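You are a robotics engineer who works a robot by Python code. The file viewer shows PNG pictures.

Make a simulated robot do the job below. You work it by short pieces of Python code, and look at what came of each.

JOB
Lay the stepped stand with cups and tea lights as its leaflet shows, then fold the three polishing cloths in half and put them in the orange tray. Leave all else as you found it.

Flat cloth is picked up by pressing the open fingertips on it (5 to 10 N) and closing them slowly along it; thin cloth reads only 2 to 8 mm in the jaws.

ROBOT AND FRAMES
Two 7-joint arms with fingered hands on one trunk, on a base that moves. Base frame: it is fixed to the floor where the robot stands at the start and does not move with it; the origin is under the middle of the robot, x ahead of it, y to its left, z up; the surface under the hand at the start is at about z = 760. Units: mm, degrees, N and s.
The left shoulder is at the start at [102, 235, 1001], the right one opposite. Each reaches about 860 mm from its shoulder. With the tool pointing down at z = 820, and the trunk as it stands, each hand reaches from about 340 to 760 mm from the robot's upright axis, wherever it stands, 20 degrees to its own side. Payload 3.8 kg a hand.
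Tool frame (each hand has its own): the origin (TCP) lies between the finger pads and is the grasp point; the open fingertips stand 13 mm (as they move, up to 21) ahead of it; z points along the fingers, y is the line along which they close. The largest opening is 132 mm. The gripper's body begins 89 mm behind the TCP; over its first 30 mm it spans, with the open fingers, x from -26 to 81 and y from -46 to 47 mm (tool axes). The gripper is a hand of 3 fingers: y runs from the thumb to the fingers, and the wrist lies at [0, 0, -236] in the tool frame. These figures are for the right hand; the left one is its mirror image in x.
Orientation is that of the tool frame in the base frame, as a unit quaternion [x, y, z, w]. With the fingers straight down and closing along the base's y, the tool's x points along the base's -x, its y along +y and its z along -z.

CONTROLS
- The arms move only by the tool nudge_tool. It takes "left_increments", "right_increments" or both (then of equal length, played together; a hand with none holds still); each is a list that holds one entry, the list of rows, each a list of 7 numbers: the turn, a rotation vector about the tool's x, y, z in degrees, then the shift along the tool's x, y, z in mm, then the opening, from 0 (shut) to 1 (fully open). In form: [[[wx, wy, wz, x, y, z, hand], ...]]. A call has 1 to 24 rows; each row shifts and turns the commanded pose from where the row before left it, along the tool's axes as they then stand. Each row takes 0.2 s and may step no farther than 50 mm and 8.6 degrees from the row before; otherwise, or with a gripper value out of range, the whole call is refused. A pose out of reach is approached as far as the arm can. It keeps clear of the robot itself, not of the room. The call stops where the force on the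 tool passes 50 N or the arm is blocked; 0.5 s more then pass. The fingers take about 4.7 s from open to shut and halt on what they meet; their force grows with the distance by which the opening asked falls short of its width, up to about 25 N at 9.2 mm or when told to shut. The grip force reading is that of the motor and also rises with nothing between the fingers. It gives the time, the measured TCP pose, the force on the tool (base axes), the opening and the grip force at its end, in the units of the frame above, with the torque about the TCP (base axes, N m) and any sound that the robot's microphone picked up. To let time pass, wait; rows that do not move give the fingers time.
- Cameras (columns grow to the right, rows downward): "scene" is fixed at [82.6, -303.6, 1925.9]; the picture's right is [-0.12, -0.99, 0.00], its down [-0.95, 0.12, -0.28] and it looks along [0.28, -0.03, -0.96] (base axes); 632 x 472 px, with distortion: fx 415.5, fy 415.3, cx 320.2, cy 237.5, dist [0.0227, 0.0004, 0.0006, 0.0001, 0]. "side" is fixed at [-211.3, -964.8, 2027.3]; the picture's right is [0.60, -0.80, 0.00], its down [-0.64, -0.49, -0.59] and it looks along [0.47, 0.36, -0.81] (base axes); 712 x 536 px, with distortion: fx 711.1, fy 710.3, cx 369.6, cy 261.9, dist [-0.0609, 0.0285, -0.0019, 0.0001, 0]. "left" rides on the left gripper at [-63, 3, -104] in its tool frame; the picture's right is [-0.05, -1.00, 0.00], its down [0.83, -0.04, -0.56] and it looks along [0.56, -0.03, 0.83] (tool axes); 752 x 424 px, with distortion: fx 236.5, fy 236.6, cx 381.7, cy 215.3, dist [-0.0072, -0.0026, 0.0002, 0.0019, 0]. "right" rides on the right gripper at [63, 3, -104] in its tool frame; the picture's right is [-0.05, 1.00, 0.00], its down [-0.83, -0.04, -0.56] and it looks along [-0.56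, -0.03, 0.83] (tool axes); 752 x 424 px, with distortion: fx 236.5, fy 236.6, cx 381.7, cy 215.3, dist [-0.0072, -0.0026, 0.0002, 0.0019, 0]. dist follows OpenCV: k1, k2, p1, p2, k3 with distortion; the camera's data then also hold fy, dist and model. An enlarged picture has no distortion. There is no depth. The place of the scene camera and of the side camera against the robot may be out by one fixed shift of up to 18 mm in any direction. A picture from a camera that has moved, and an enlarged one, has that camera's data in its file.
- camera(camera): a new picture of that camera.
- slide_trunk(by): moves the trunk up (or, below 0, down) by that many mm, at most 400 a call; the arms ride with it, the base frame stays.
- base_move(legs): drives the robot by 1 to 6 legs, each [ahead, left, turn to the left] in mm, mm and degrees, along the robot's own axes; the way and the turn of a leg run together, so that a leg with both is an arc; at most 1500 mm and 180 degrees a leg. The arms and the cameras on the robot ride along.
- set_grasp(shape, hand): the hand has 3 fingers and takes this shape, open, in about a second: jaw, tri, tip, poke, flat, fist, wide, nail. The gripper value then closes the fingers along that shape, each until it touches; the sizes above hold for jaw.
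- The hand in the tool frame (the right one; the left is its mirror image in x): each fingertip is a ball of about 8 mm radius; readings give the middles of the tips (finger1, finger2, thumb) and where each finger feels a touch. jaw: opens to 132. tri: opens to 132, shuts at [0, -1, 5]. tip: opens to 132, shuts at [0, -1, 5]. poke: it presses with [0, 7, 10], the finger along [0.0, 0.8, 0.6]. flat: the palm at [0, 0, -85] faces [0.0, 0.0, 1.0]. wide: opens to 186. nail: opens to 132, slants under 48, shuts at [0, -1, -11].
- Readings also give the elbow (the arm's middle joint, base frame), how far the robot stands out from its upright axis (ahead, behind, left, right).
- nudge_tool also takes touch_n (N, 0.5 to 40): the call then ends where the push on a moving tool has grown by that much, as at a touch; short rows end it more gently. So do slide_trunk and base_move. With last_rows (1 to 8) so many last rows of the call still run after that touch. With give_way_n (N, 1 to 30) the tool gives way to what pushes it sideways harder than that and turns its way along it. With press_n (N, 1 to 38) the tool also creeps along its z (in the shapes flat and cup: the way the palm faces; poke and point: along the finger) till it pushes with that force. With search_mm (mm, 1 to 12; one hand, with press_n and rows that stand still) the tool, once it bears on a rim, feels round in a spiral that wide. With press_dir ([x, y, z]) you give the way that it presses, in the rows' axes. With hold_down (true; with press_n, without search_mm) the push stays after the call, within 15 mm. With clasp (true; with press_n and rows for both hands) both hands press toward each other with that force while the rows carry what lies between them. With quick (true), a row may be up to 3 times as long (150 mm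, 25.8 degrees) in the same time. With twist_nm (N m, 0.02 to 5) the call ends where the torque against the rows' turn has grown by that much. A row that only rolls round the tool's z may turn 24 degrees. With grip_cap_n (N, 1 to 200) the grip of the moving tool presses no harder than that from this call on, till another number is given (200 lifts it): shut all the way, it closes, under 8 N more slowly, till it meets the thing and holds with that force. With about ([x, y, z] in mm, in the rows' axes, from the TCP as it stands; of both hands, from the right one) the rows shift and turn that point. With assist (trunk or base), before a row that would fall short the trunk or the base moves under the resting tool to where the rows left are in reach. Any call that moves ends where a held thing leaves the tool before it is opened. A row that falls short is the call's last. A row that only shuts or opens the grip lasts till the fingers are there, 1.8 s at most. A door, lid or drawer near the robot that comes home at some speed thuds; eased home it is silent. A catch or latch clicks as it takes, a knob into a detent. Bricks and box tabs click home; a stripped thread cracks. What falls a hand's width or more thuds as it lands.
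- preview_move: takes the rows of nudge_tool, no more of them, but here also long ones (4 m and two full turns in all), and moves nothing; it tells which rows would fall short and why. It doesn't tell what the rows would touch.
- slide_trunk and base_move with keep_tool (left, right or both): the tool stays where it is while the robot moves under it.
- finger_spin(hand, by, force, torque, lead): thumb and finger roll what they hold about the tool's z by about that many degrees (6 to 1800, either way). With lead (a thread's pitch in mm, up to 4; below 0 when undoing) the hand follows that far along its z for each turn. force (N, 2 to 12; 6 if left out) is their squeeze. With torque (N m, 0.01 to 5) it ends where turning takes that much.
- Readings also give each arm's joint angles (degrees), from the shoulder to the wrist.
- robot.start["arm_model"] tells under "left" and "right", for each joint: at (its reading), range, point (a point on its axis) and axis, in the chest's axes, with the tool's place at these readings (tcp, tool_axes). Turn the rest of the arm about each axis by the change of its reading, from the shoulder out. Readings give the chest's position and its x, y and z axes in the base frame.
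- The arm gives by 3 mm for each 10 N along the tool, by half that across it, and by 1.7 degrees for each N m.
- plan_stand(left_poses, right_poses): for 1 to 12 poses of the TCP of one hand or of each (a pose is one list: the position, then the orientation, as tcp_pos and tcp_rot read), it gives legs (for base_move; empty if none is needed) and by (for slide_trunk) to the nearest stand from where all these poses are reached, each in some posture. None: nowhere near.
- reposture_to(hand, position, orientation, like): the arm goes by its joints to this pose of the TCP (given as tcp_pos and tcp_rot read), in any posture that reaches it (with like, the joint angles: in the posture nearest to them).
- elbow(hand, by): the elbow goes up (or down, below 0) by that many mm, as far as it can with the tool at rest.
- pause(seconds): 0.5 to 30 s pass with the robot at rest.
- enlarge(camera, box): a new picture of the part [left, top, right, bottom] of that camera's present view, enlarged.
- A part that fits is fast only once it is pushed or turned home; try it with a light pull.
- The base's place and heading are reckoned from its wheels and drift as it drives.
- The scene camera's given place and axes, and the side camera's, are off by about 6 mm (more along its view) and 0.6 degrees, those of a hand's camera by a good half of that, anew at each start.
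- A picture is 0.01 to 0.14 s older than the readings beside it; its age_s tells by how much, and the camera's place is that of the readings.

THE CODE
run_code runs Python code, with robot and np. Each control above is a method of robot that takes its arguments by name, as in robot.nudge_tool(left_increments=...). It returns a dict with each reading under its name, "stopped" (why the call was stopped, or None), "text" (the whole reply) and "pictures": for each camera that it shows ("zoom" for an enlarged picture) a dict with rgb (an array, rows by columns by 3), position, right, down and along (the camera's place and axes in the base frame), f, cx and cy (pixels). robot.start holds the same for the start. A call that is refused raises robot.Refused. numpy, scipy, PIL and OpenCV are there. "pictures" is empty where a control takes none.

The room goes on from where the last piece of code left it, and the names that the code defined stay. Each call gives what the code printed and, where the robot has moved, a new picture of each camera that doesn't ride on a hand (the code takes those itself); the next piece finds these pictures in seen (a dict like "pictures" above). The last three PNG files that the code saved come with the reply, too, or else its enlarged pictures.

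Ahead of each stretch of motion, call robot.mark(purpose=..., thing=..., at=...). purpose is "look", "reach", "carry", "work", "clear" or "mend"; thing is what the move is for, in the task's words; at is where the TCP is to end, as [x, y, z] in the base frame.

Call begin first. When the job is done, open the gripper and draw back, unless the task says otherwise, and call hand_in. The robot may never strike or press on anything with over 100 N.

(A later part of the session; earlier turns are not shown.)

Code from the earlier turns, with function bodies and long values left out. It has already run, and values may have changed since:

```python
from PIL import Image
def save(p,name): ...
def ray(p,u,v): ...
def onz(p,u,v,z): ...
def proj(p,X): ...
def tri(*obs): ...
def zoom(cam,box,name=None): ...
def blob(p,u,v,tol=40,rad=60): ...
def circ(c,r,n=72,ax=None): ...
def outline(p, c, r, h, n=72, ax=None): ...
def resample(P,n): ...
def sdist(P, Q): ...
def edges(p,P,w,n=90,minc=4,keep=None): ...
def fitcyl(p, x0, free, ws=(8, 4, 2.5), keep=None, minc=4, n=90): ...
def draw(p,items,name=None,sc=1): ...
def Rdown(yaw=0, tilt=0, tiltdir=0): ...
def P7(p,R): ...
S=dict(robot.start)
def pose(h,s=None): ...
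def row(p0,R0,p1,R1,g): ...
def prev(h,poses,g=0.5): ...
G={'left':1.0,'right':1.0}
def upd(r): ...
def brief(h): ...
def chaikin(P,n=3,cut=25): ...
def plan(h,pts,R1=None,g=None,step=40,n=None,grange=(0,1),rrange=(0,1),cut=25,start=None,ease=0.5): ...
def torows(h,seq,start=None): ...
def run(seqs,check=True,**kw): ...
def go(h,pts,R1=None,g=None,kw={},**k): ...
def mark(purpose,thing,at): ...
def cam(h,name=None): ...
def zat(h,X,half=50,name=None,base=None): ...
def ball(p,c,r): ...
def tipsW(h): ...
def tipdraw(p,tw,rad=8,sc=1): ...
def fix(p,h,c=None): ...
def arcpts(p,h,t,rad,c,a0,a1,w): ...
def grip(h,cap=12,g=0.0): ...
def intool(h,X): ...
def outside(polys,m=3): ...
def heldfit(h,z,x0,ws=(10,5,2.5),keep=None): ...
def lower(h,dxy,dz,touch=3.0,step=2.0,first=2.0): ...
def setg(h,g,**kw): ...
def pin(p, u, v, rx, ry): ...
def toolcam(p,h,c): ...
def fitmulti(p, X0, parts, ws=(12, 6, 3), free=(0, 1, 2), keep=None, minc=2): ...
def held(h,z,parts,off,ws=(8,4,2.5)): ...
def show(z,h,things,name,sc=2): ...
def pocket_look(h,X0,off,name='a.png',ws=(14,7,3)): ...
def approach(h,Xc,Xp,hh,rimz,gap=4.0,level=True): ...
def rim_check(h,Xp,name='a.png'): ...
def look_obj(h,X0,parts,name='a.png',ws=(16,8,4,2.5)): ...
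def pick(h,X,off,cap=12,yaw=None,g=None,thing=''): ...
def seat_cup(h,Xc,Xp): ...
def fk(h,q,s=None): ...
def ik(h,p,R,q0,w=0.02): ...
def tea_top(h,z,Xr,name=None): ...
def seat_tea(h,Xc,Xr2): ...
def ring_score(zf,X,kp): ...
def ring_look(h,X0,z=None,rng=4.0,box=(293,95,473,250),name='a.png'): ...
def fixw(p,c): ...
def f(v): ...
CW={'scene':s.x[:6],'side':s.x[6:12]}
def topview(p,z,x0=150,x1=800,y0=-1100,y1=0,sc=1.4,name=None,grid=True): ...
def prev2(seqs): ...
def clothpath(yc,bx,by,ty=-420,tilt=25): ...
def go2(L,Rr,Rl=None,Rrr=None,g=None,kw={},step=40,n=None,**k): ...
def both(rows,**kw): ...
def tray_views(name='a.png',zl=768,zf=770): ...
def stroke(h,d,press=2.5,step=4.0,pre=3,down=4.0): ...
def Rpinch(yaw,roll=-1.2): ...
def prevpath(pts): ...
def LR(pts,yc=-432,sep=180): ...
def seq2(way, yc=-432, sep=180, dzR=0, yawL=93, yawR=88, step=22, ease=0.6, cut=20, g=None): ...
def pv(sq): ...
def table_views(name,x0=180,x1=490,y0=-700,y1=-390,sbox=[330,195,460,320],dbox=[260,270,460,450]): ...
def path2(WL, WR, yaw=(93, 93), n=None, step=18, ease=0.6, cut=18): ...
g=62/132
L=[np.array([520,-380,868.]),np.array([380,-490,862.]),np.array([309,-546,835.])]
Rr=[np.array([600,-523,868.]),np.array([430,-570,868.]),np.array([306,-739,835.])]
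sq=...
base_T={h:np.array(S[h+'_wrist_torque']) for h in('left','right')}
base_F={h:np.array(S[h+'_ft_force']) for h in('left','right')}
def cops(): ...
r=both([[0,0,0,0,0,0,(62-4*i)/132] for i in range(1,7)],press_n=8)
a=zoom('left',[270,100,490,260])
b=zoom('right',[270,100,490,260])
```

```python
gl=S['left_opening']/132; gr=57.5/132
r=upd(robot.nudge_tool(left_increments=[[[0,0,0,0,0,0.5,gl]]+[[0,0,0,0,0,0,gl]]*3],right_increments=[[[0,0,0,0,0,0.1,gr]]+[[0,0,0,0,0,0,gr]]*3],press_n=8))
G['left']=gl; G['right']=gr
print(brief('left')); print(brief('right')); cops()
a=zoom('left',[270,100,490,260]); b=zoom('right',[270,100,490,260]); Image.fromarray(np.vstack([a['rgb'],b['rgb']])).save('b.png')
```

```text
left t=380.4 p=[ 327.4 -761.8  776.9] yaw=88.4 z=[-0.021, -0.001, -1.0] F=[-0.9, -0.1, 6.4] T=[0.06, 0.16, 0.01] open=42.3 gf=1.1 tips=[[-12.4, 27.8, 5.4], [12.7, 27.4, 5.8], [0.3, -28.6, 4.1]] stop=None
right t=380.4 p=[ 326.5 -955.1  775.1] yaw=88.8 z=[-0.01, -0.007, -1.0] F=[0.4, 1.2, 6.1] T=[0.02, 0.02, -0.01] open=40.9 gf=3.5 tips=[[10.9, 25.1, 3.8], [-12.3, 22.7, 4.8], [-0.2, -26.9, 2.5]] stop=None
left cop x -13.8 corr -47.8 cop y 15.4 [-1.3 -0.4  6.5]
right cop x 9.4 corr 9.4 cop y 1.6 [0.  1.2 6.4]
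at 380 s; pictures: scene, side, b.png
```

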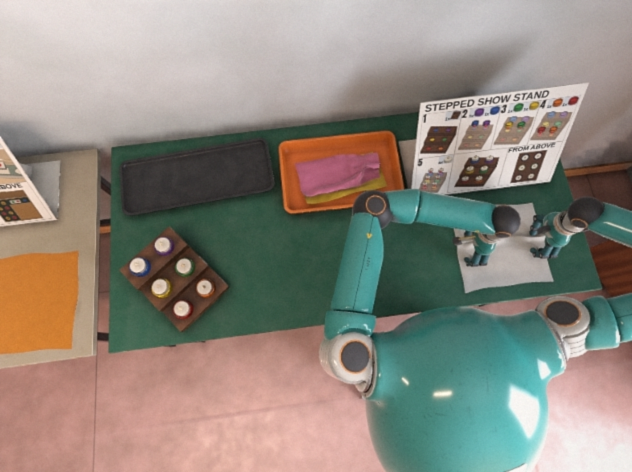

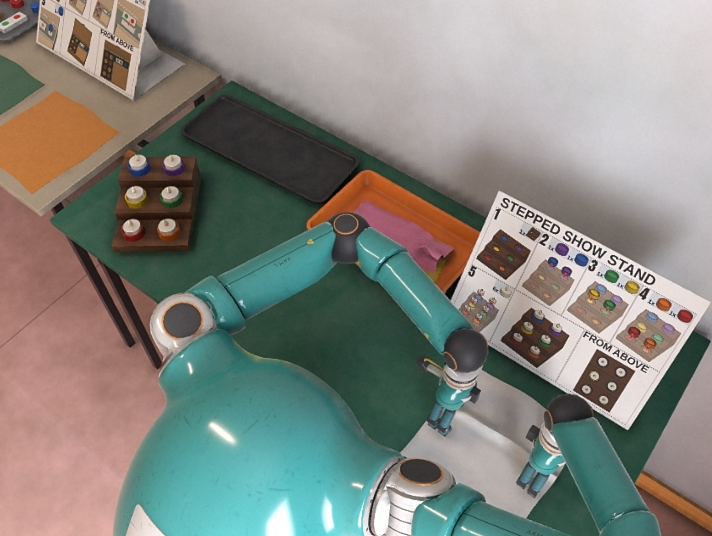

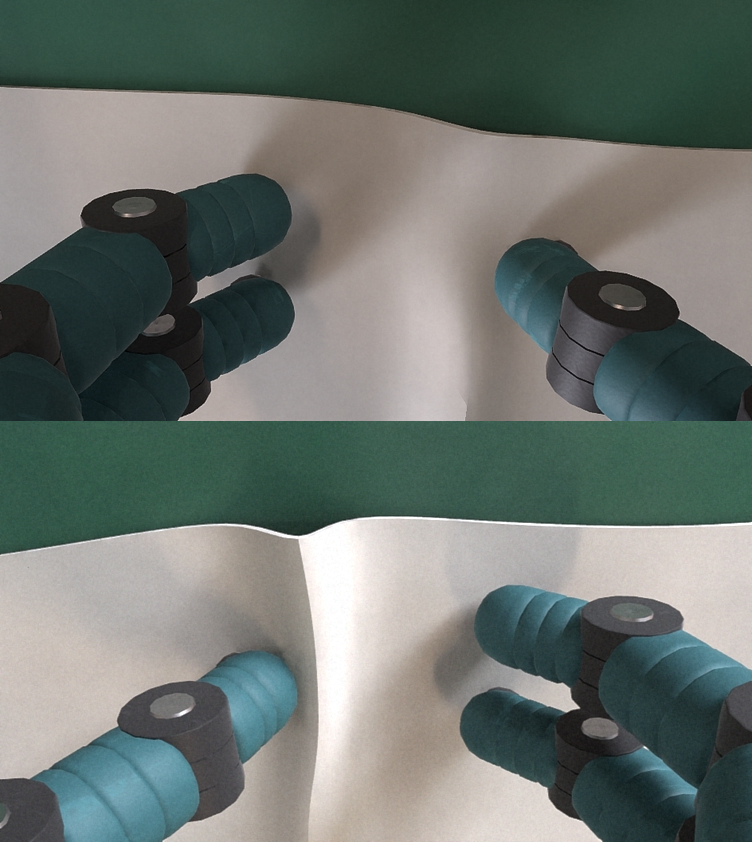

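```python
gg=26/132
r=upd(robot.nudge_tool(left_increments=[[[0,0,0,0,-2,0,gg]]*3+[[0,0,0,0,0,0,gg]]*2],right_increments=[[[0,0,0,0,-2,0,gg]]*3+[[0,0,0,0,0,0,gg]]*2],press_n=8))
G['left']=G['right']=gg
print(brief('left')); print(brief('right'))
PL,PR=table_views('a.png',y0=-1010,y1=-700,sbox=[440,180,570,305],dbox=[390,345,600,535])
a=zoom('left',[290,110,480,250]); b=zoom('right',[290,110,480,250]); Image.fromarray(np.vstack([a['rgb'],b['rgb']])).save('b.png')
a=zoom('left',[300,300,440,400]); b=zoom('right',[310,290,450,400]); Image.fromarray(np.vstack([a['rgb'],b['rgb']])).save('c.png')
```

```text
left t=381.6 p=[ 332.  -762.3  774.8] yaw=88.4 z=[-0.017, -0.003, -1.0] F=[0.3, 0.2, 5.4] T=[-0.08, 0.15, 0.0] open=13.7 gf=13.6 tips=[[-12.5, 8.9, 3.7], [12.3, 9.0, 2.6], [-0.1, -6.8, -0.4]] stop=stopped in row 4 (right hand): the held thing left the tool; the commanded pose is now the measured one
right t=381.6 p=[ 330.5 -955.2  776.4] yaw=88.8 z=[-0.01, -0.007, -1.0] F=[-2.5, 0.3, 12.3] T=[0.02, -0.07, -0.01] open=25.5 gf=0.1 tips=[[12.3, 22.0, 4.6], [-12.4, 22.1, 5.1], [0.2, -19.8, 3.7]] stop=stopped in row 4 (right hand): the held thing left the tool; the commanded pose is now the measured one
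at 382 s; pictures: scene, side, a.png, b.png, c.png
```

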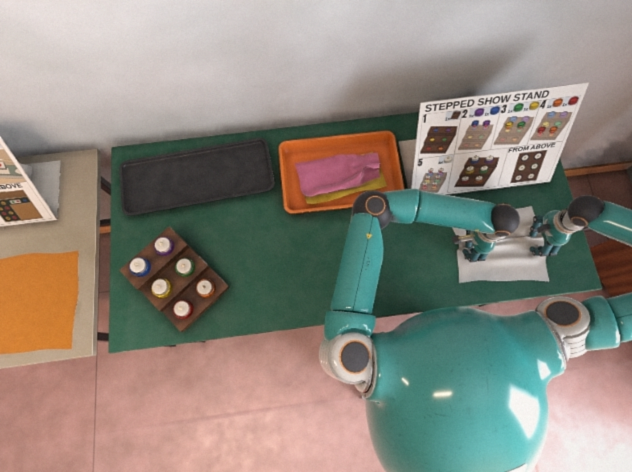

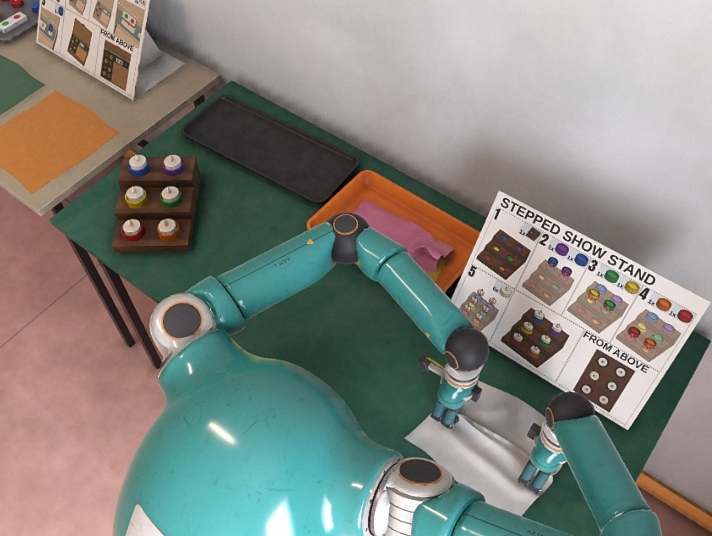

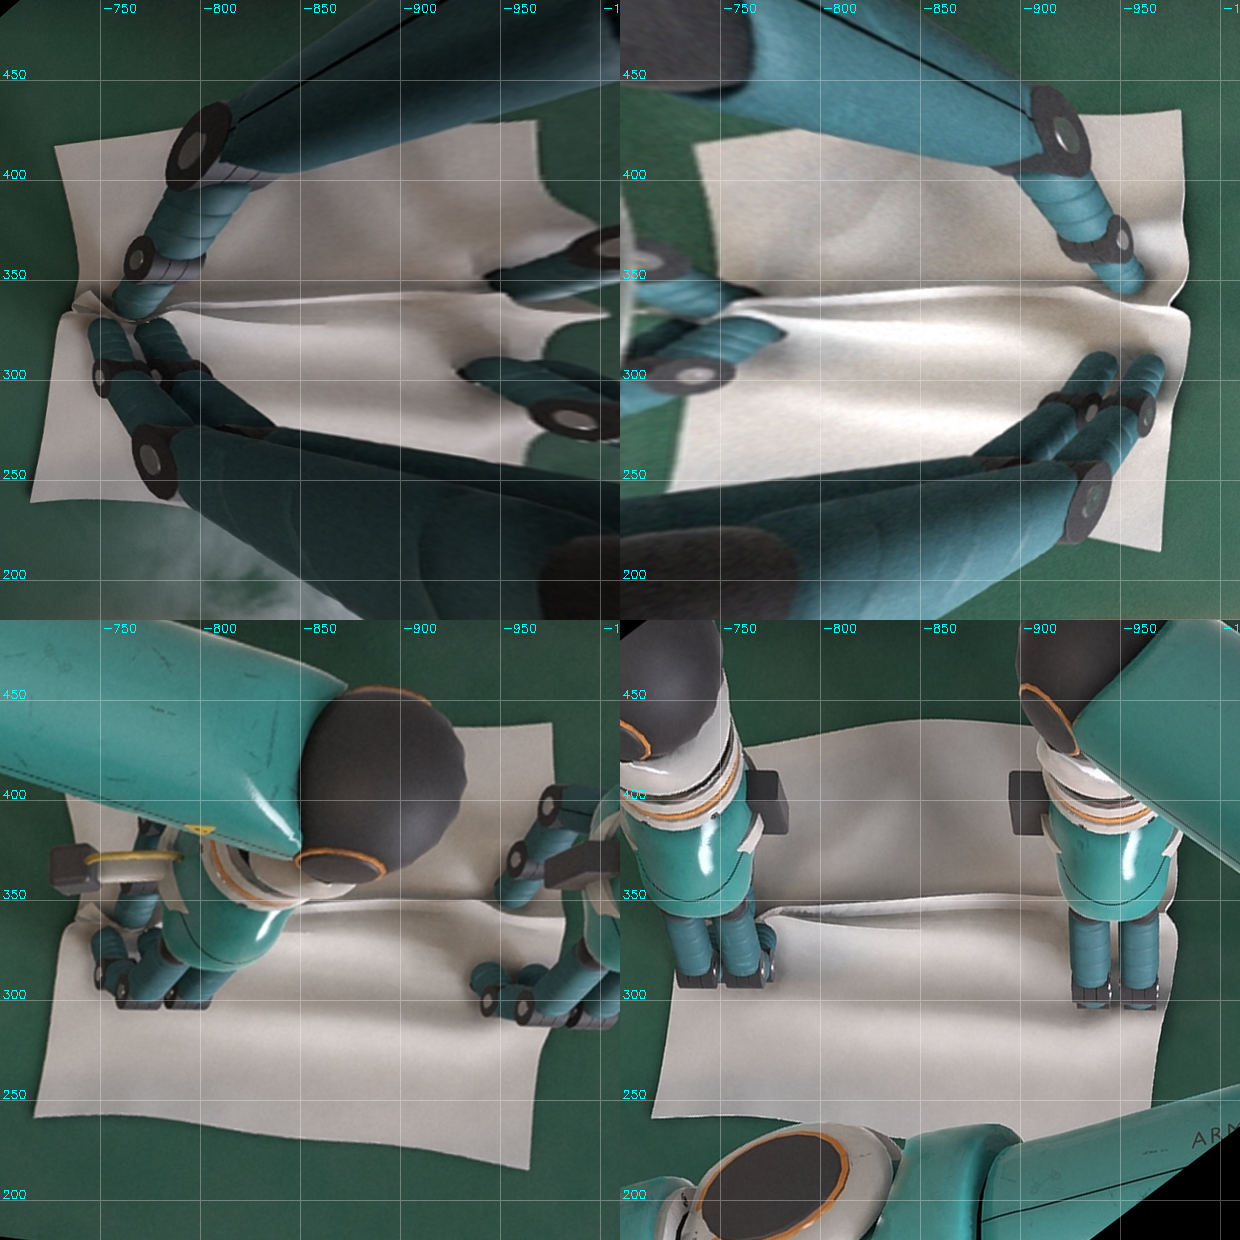

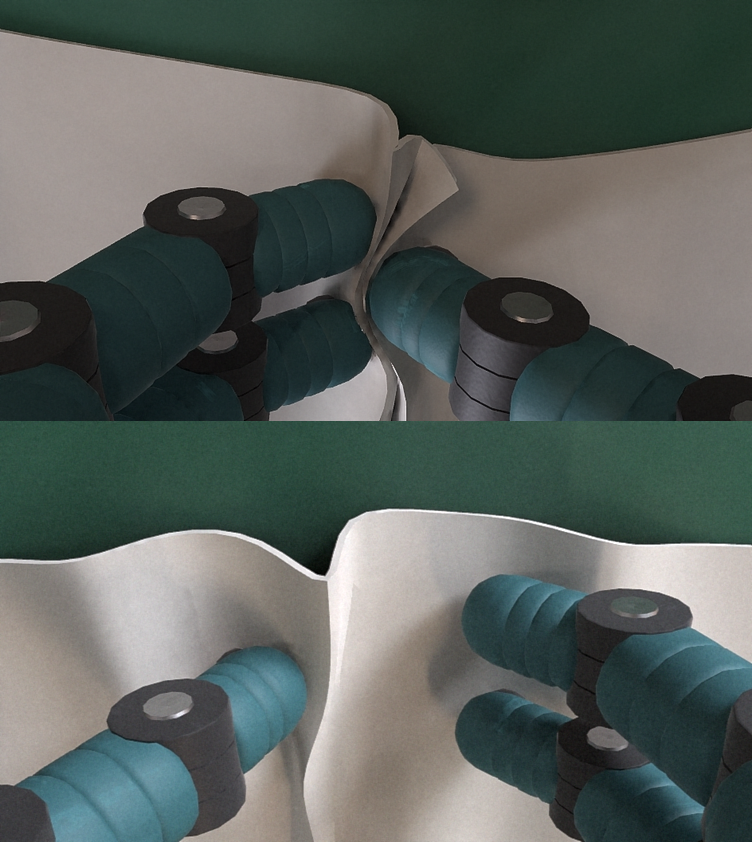

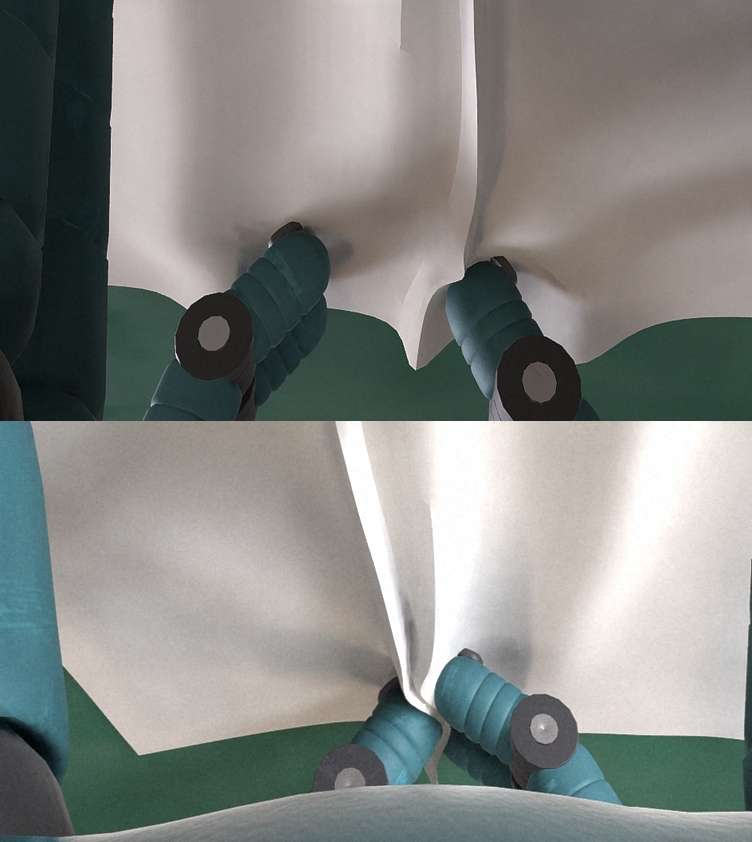

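```python
r=upd(robot.nudge_tool(left_increments=[[[0,0,0,0,0,0,0.0]]*2],right_increments=[[[0,0,0,0,0,0,29.5/132],[0,0,0,0,0,0,0.0]]]))
G['left']=G['right']=0.0
print(brief('left')); print(brief('right'))
PL,PR=table_views('a.png',y0=-1010,y1=-700,sbox=[440,180,570,305],dbox=[390,345,600,535])
a=zoom('left',[290,110,480,250]); b=zoom('right',[290,110,480,250]); Image.fromarray(np.vstack([a['rgb'],b['rgb']])).save('b.png')
a=zoom('left',[300,300,440,400]); b=zoom('right',[310,290,450,400]); Image.fromarray(np.vstack([a['rgb'],b['rgb']])).save('c.png')
```

```text
left t=385.1 p=[ 332.  -762.7  775.6] yaw=88.4 z=[-0.018, -0.001, -1.0] F=[-1.8, 0.3, 6.8] T=[-0.03, 0.1, 0.02] open=7.0 gf=25.2 tips=[[-12.5, 8.9, 3.7], [11.4, 6.7, 3.0], [-0.3, -7.1, 0.3]] stop=None
right t=385.1 p=[ 330.8 -954.3  778.7] yaw=88.9 z=[-0.01, -0.007, -1.0] F=[0.8, 2.2, 0.5] T=[0.08, 0.02, 0.03] open=0.0 gf=25.1 tips=[[12.3, 2.6, 4.8], [-12.2, 2.9, 6.2], [0.1, -8.0, 3.2]] stop=None
at 385 s; pictures: scene, side, a.png, b.png, c.png
```

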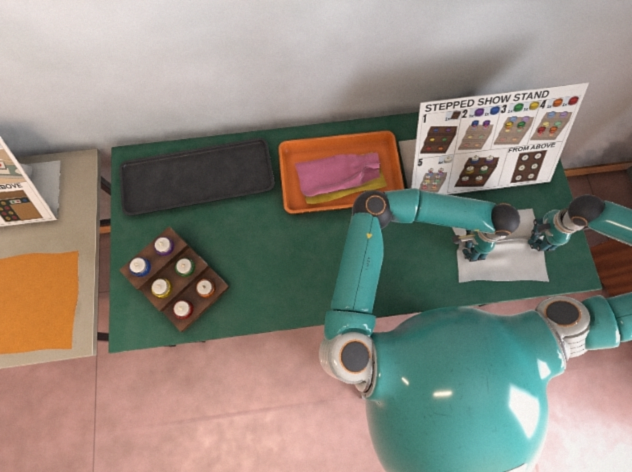

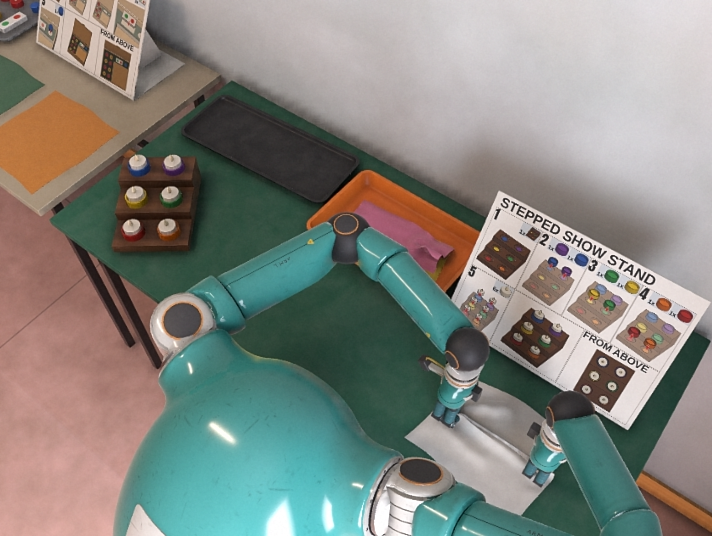

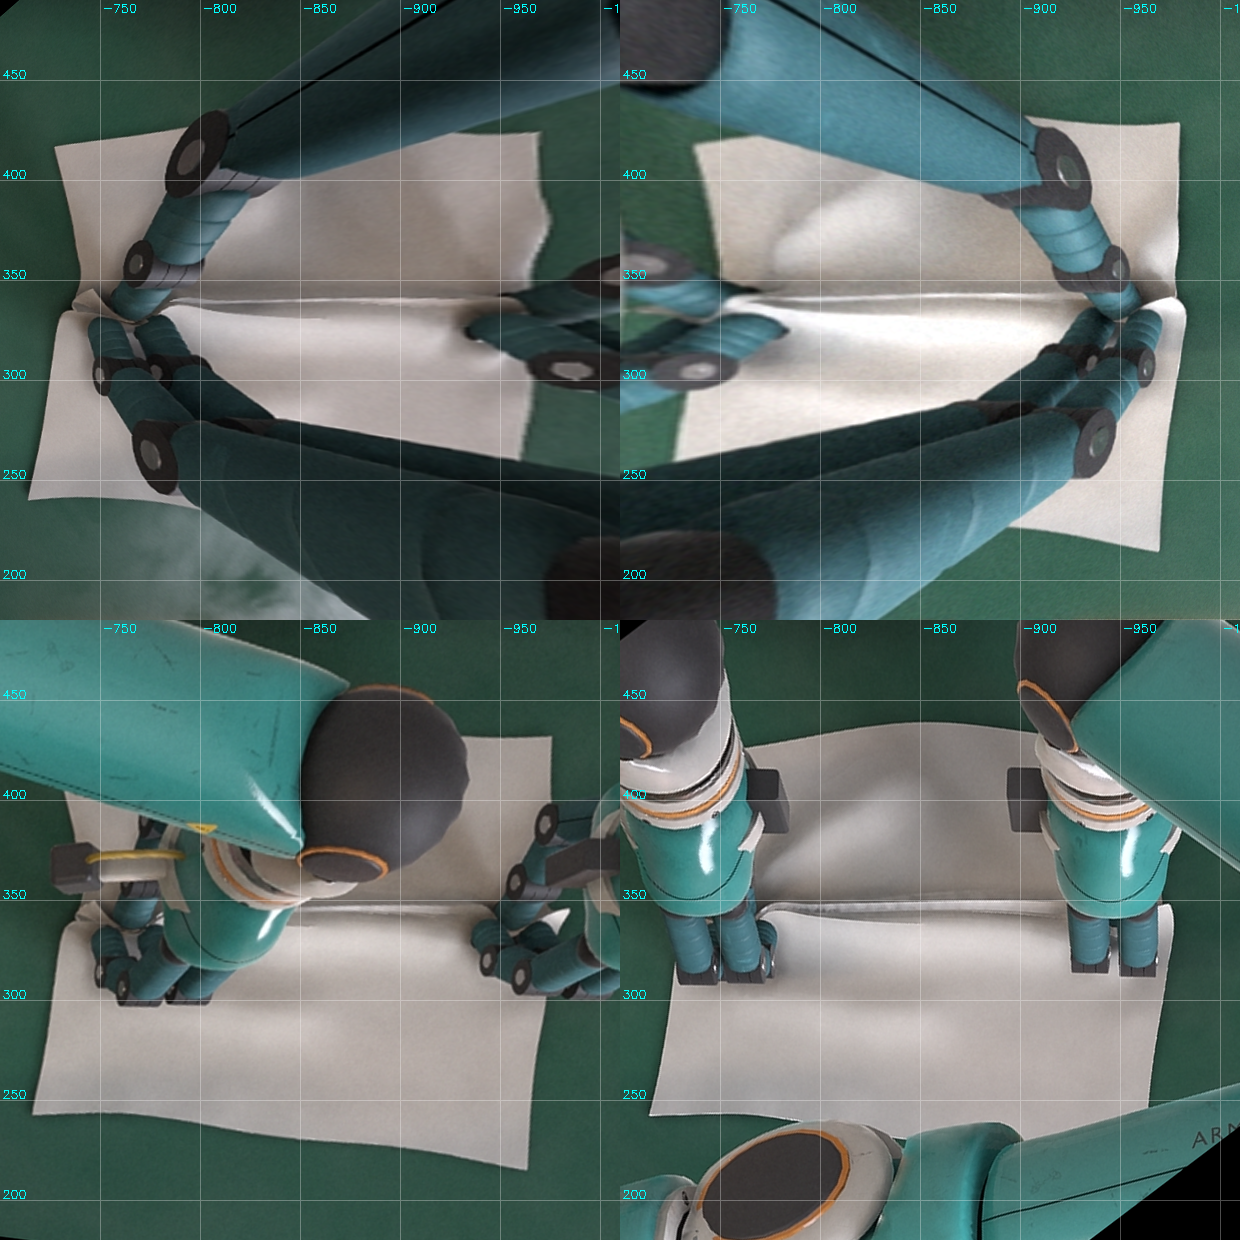

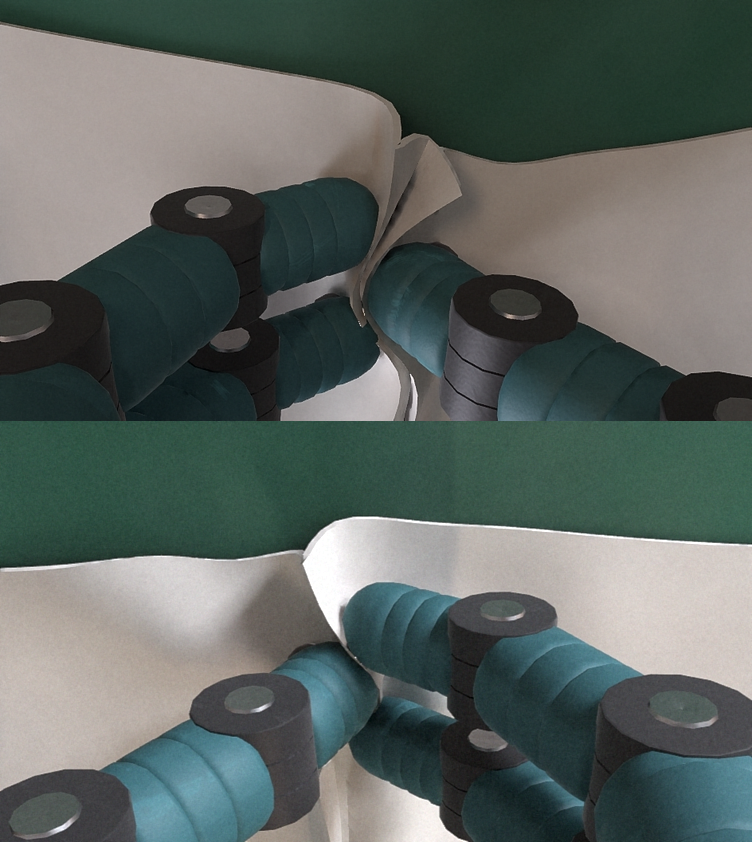

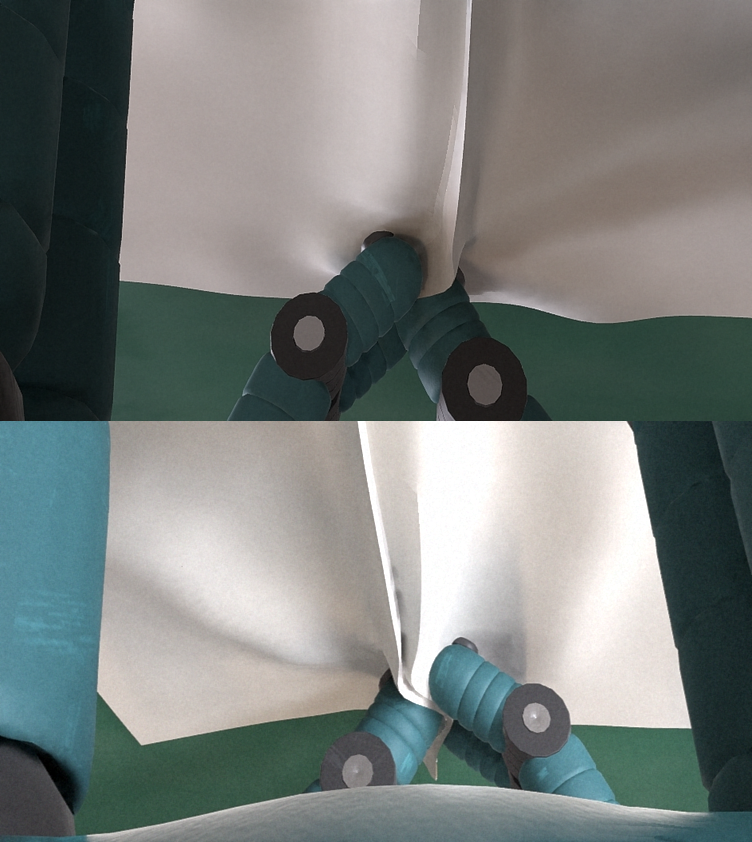

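```python
mark('work','white polishing cloth',[340,-858,930])
sq={'left':plan('left',[np.array([332,-766,795.]),np.array([345,-766,918.])],Rdown(89),n=14,ease=0.95,cut=8),
    'right':plan('right',[np.array([331,-950,801.]),np.array([345,-949,940.])],Rdown(89),n=14,ease=0.95,cut=8)}
print([round(float(np.linalg.norm(a[0]-b[0])),1) for a,b in zip(sq['left'],sq['right'])])
run(sq)
PL=cam('left'); PR=cam('right')
Image.fromarray(np.vstack([PL['rgb'],PR['rgb']])).save('a.png')
a=zoom('left',[320,70,460,220]); a['tcp']=pose('left'); b=zoom('right',[320,70,460,220]); b['tcp']=pose('right'); Image.fromarray(np.vstack([a['rgb'],b['rgb']])).save('b.png')
zd=zoom('side',[400,340,600,520],'c.png')
```

```text
[190.7, 188.5, 185.8, 184.4, 184.0, 184.0, 184.0, 184.0, 184.1, 184.1, 184.2, 184.3, 184.3, 184.3]
left t=388.2 p=[ 346.1 -766.1  915.8] yaw=89.0 z=[-0.003, 0.0, -1.0] F=[0.5, -0.2, -0.1] T=[0.02, 0.07, 0.0] open=6.4 gf=25.1 tips=[[-11.8, 7.8, 3.4], [11.3, 6.0, 3.2], [0.4, -5.7, 1.1]] stop=None
right t=388.2 p=[ 345.9 -950.6  933.4] yaw=88.9 z=[-0.011, 0.0, -1.0] F=[0.6, -0.1, -0.7] T=[0.04, 0.1, 0.01] open=0.0 gf=24.8 tips=[[12.3, 2.6, 4.8], [-12.2, 2.9, 6.2], [0.2, -7.1, 3.8]] stop=None
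at 389 s; pictures: scene, side, a.png, b.png, c.png
```

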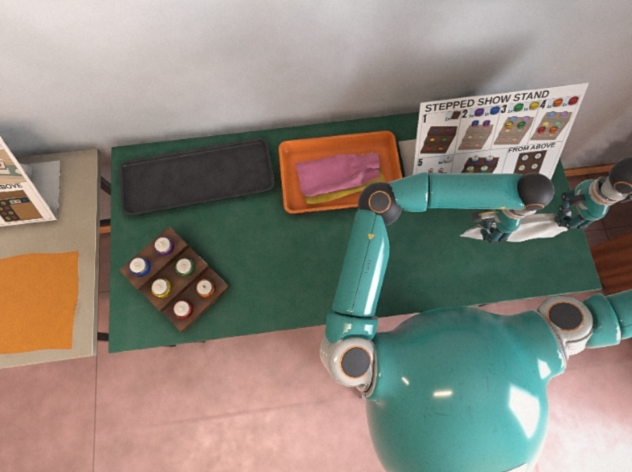

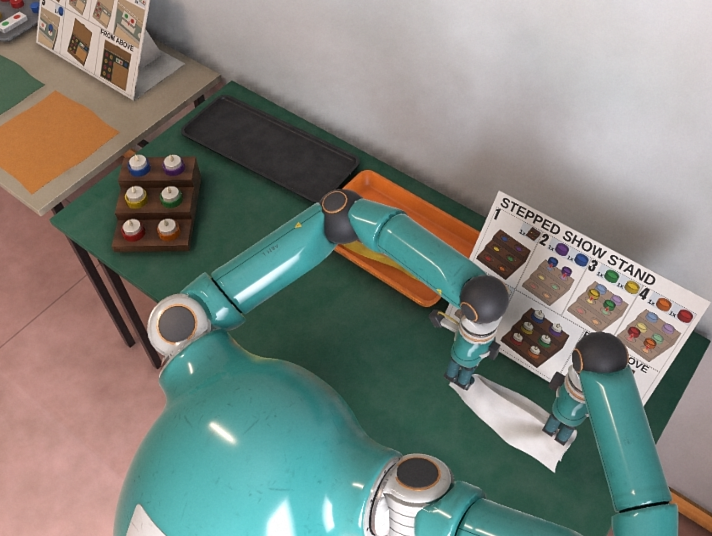

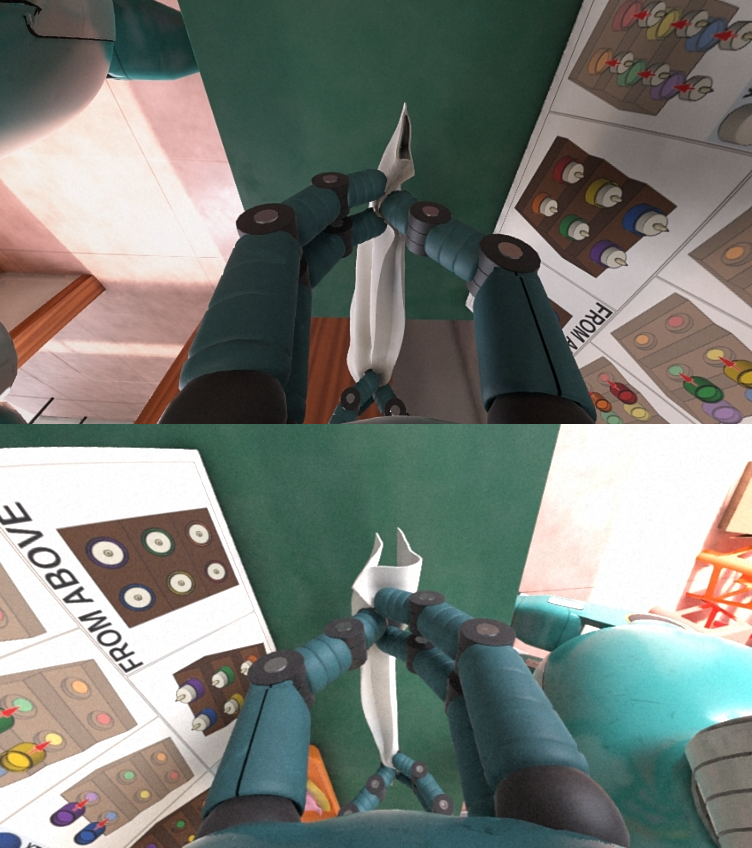

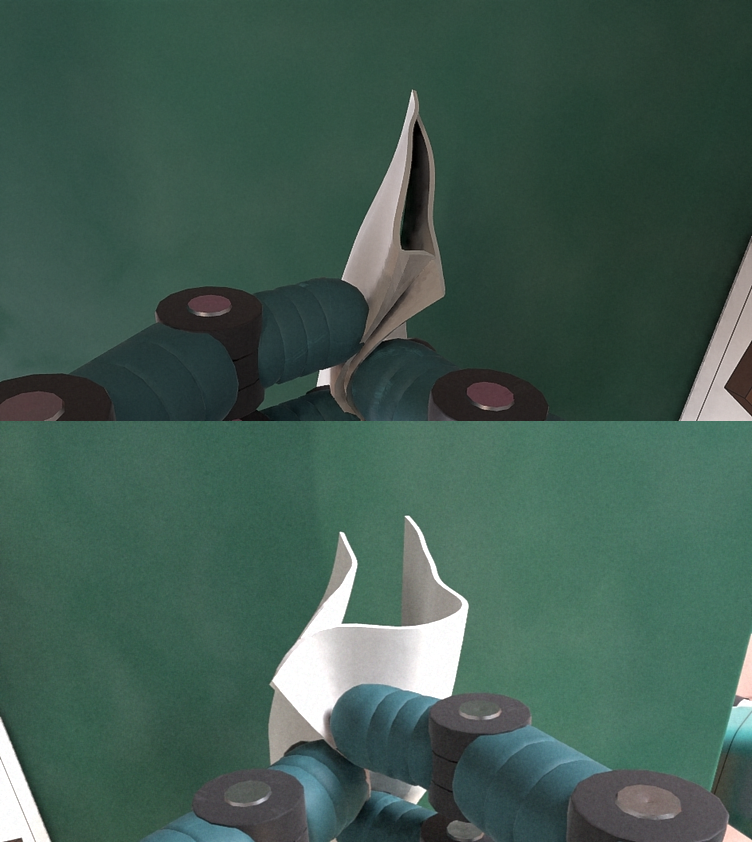

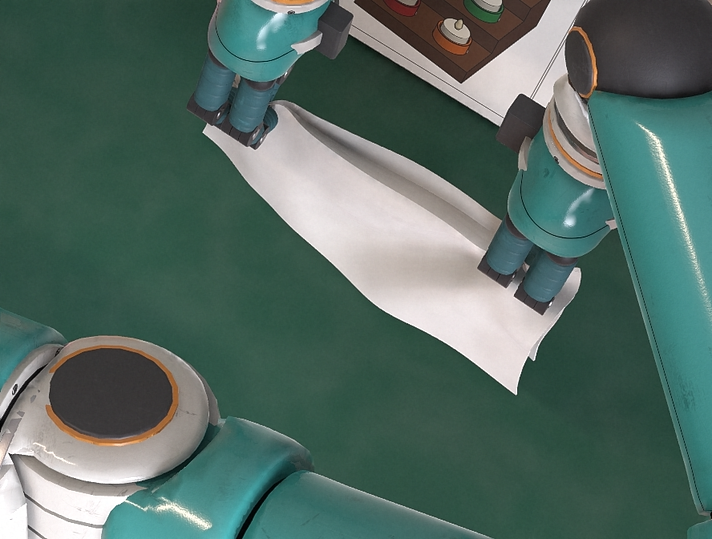

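```python
d_=fixw(zd,CW['side'])
print('R near',tri((d_,517,394),(fix(PR,'right'),399,103)),'R far',tri((d_,534,361),(fix(PR,'right'),378,109)),'L',tri((d_,204,131),(fix(PL,'left'),405,101)))
mark('carry','white polishing cloth',[743,-430,885])
r=upd(robot.base_move(legs=[[-20,208,0]])); print(r['stopped'],S['robot x, y, heading']); print(brief('left')); print(brief('right'))
sq=path2([(400,-345,925,3),(560,-339,928,12),(742,-339,928,30),(742,-339,872,30)],
         [(400,-528,943,3),(560,-521,946,12),(743,-521,946,30),(743,-521,892,30)],yaw=(91,91),step=34,cut=30,ease=0.7)
print(pv(sq)); print([round(float(np.linalg.norm(a[0]-b[0])),1) for a,b in zip(sq['left'],sq['right'])])
print([s[0].round(0).tolist() for s in sq['right']])
```

```text
R near (array([ 327.9, -977.3,  817.2]), [3.3, 3.3]) R far (array([ 346.6, -975.8,  828.1]), [3.3, 3.3]) L (array([ 362.9, -729.8,  810.2]), [1.5, 1.5])
None [-37.5, -394.2, 0.1]
left t=392.2 p=[ 325.2 -558.6  915.4] yaw=88.9 z=[-0.003, 0.0, -1.0] F=[0.9, 0.2, -0.1] T=[-0.05, 0.14, -0.01] open=6.4 gf=24.6 tips=[[-11.8, 7.8, 3.4], [11.3, 6.0, 3.2], [0.4, -5.7, 1.1]] stop=None
right t=392.2 p=[ 324.4 -743.   933.4] yaw=88.7 z=[-0.01, -0.001, -1.0] F=[0.1, 0.1, -0.7] T=[0.01, 0.02, 0.02] open=0.0 gf=25.0 tips=[[12.3, 2.6, 4.8], [-12.2, 2.9, 6.2], [0.2, -7.1, 3.8]] stop=None
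(26, 'every row is in reach\n')
[185.2, 185.1, 185.0, 184.9, 184.8, 184.6, 184.5, 184.3, 184.1, 183.9, 183.7, 183.5, 183.3, 183.1, 183.0, 182.9, 182.9, 182.9, 182.9, 182.9, 182.9, 182.9, 183.0, 183.0, 183.1, 183.1]
[[327.0, -734.0, 934.0], [332.0, -722.0, 934.0], [337.0, -707.0, 935.0], [343.0, -689.0, 936.0], [351.0, -669.0, 937.0], [359.0, -646.0, 938.0], [367.0, -621.0, 939.0], [377.0, -594.0, 940.0], [388.0, -567.0, 941.0], [407.0, -544.0, 943.0], [434.0, -530.0, 944.0], [464.0, -525.0, 944.0], [495.0, -524.0, 945.0], [526.0, -523.0, 945.0], [556.0, -522.0, 946.0], [585.0, -521.0, 946.0], [613.0, -521.0, 946.0], [639.0, -521.0, 946.0], [663.0, -521.0, 946.0], [686.0, -521.0, 946.0], [707.0, -521.0, 944.0], [726.0, -521.0, 939.0], [738.0, -521.0, 927.0], [743.0, -521.0, 913.0], [743.0, -521.0, 901.0], [743.0, -521.0, 892.0]]
at 393 s; pictures: scene, side
```

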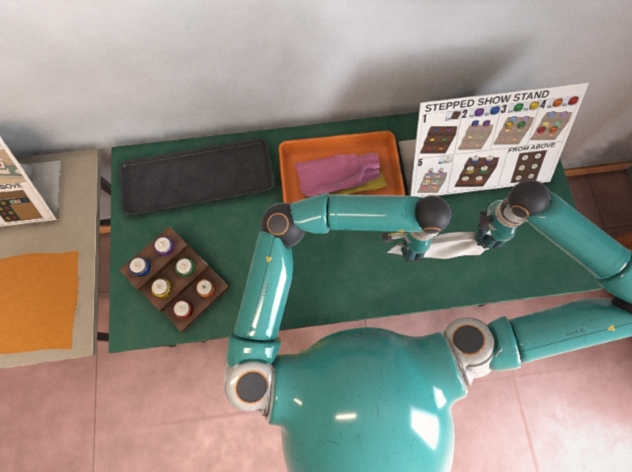

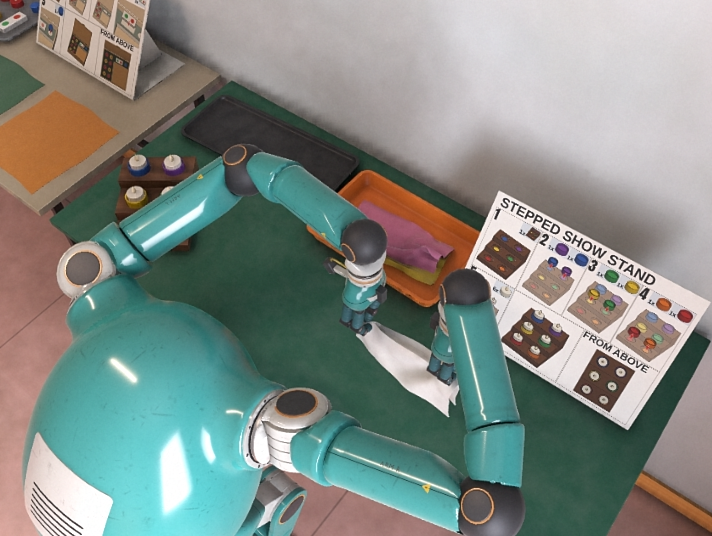

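```python
sq=path2([(400,-348,926,3),(560,-342,932,12),(742,-342,932,30),(742,-342,882,30)],
         [(400,-531,942,3),(560,-524,945,12),(743,-524,945,30),(743,-524,892,30)],yaw=(91,91),n=24,cut=22,ease=0.8)
print(pv(sq))
run(sq)
PL=cam('left'); PR=cam('right')
Image.fromarray(np.vstack([PL['rgb'],PR['rgb']])).save('c.png')
zs=zoom('scene',[280,85,410,210],'a.png'); zd=zoom('side',[345,110,485,270],'b.png')
```

```text
(24, 'every row is in reach\n')
left t=398.5 p=[ 742.  -341.9  881.6] yaw=-268.8 z=[0.504, 0.006, -0.864] F=[0.9, -0.3, 0.1] T=[-0.07, 0.14, -0.05] open=6.2 gf=25.0 tips=[[-12.3, 7.0, 2.8], [11.3, 6.0, 3.2], [0.4, -5.7, 1.1]] stop=None
right t=398.5 p=[ 742.4 -523.9  891.7] yaw=-269.1 z=[0.497, -0.002, -0.868] F=[0.4, -0.1, 0.0] T=[0.13, 0.08, 0.12] open=0.0 gf=24.7 tips=[[11.4, 3.3, 4.3], [-12.2, 2.9, 6.2], [-0.8, -5.4, 4.1]] stop=None
at 399 s; pictures: scene, side, c.png, a.png, b.png
```

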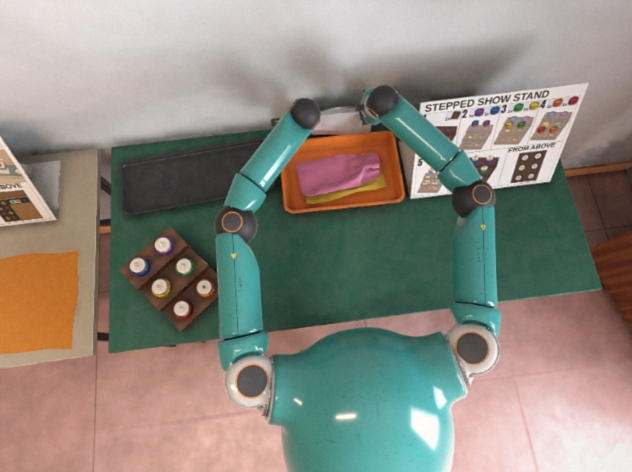

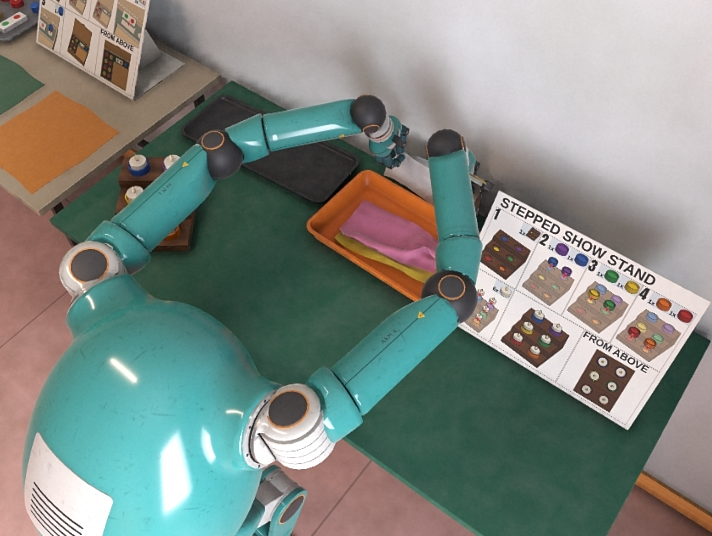

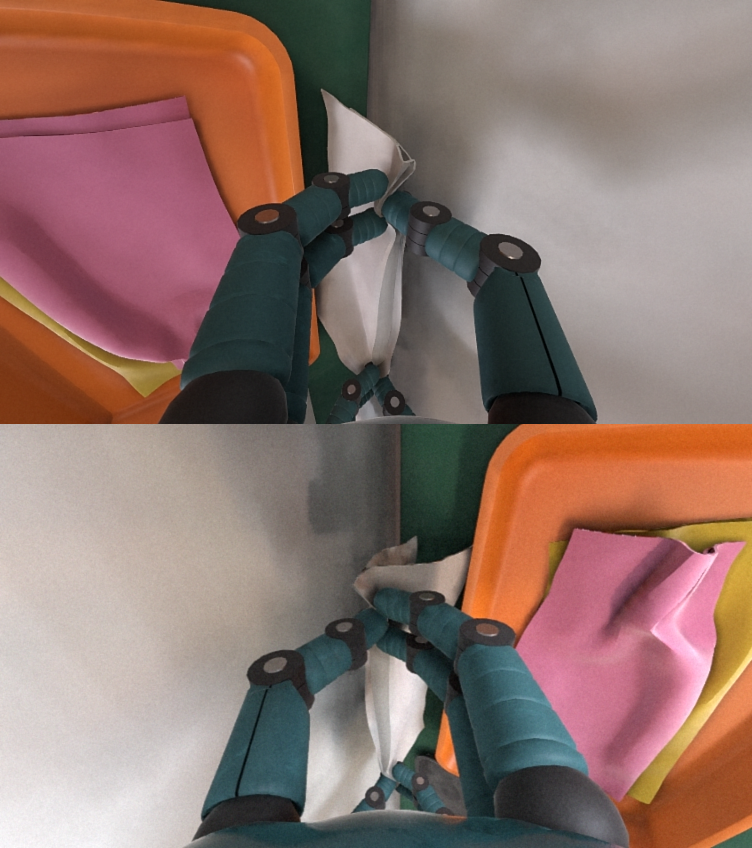

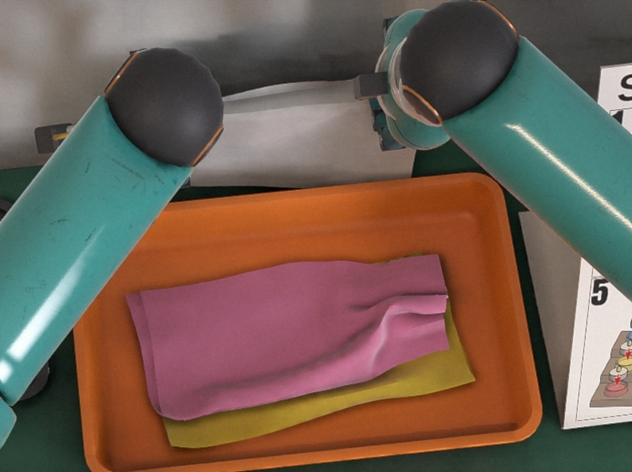

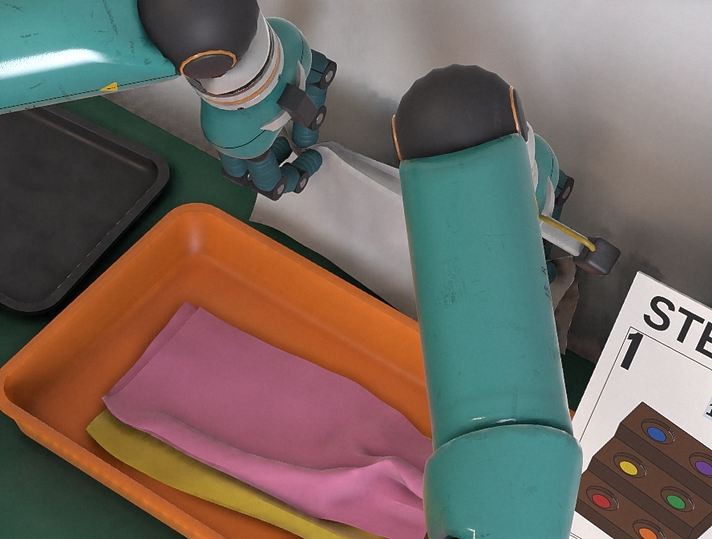

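```python
mark('carry','white polishing cloth',[612,-433,848])
sq=path2([(682,-342,868,26),(614,-342,845,20)],[(682,-524,879,26),(608,-524,853,20)],yaw=(92,92),step=14,cut=16,ease=0.7)
run(sq)
PL,PR=tray_views('a.png')
Image.fromarray(np.vstack([PL['rgb'],PR['rgb']])).save('c.png')
```

```text
left t=402.6 p=[ 613.5 -341.9  846. ] yaw=-267.9 z=[0.336, -0.004, -0.942] F=[0.4, 0.2, 0.2] T=[-0.06, 0.06, -0.04] open=6.2 gf=24.7 tips=[[-12.3, 7.0, 2.8], [11.3, 6.0, 3.2], [0.4, -5.7, 1.1]] stop=None
right t=402.6 p=[ 608.5 -524.5  853.2] yaw=-267.8 z=[0.347, 0.005, -0.938] F=[0.1, -0.4, -0.1] T=[0.09, 0.01, 0.04] open=0.0 gf=25.0 tips=[[11.4, 3.3, 4.3], [-12.0, 1.5, 6.2], [-0.8, -5.4, 4.1]] stop=None
at 403 s; pictures: scene, side, a.png, c.png
```

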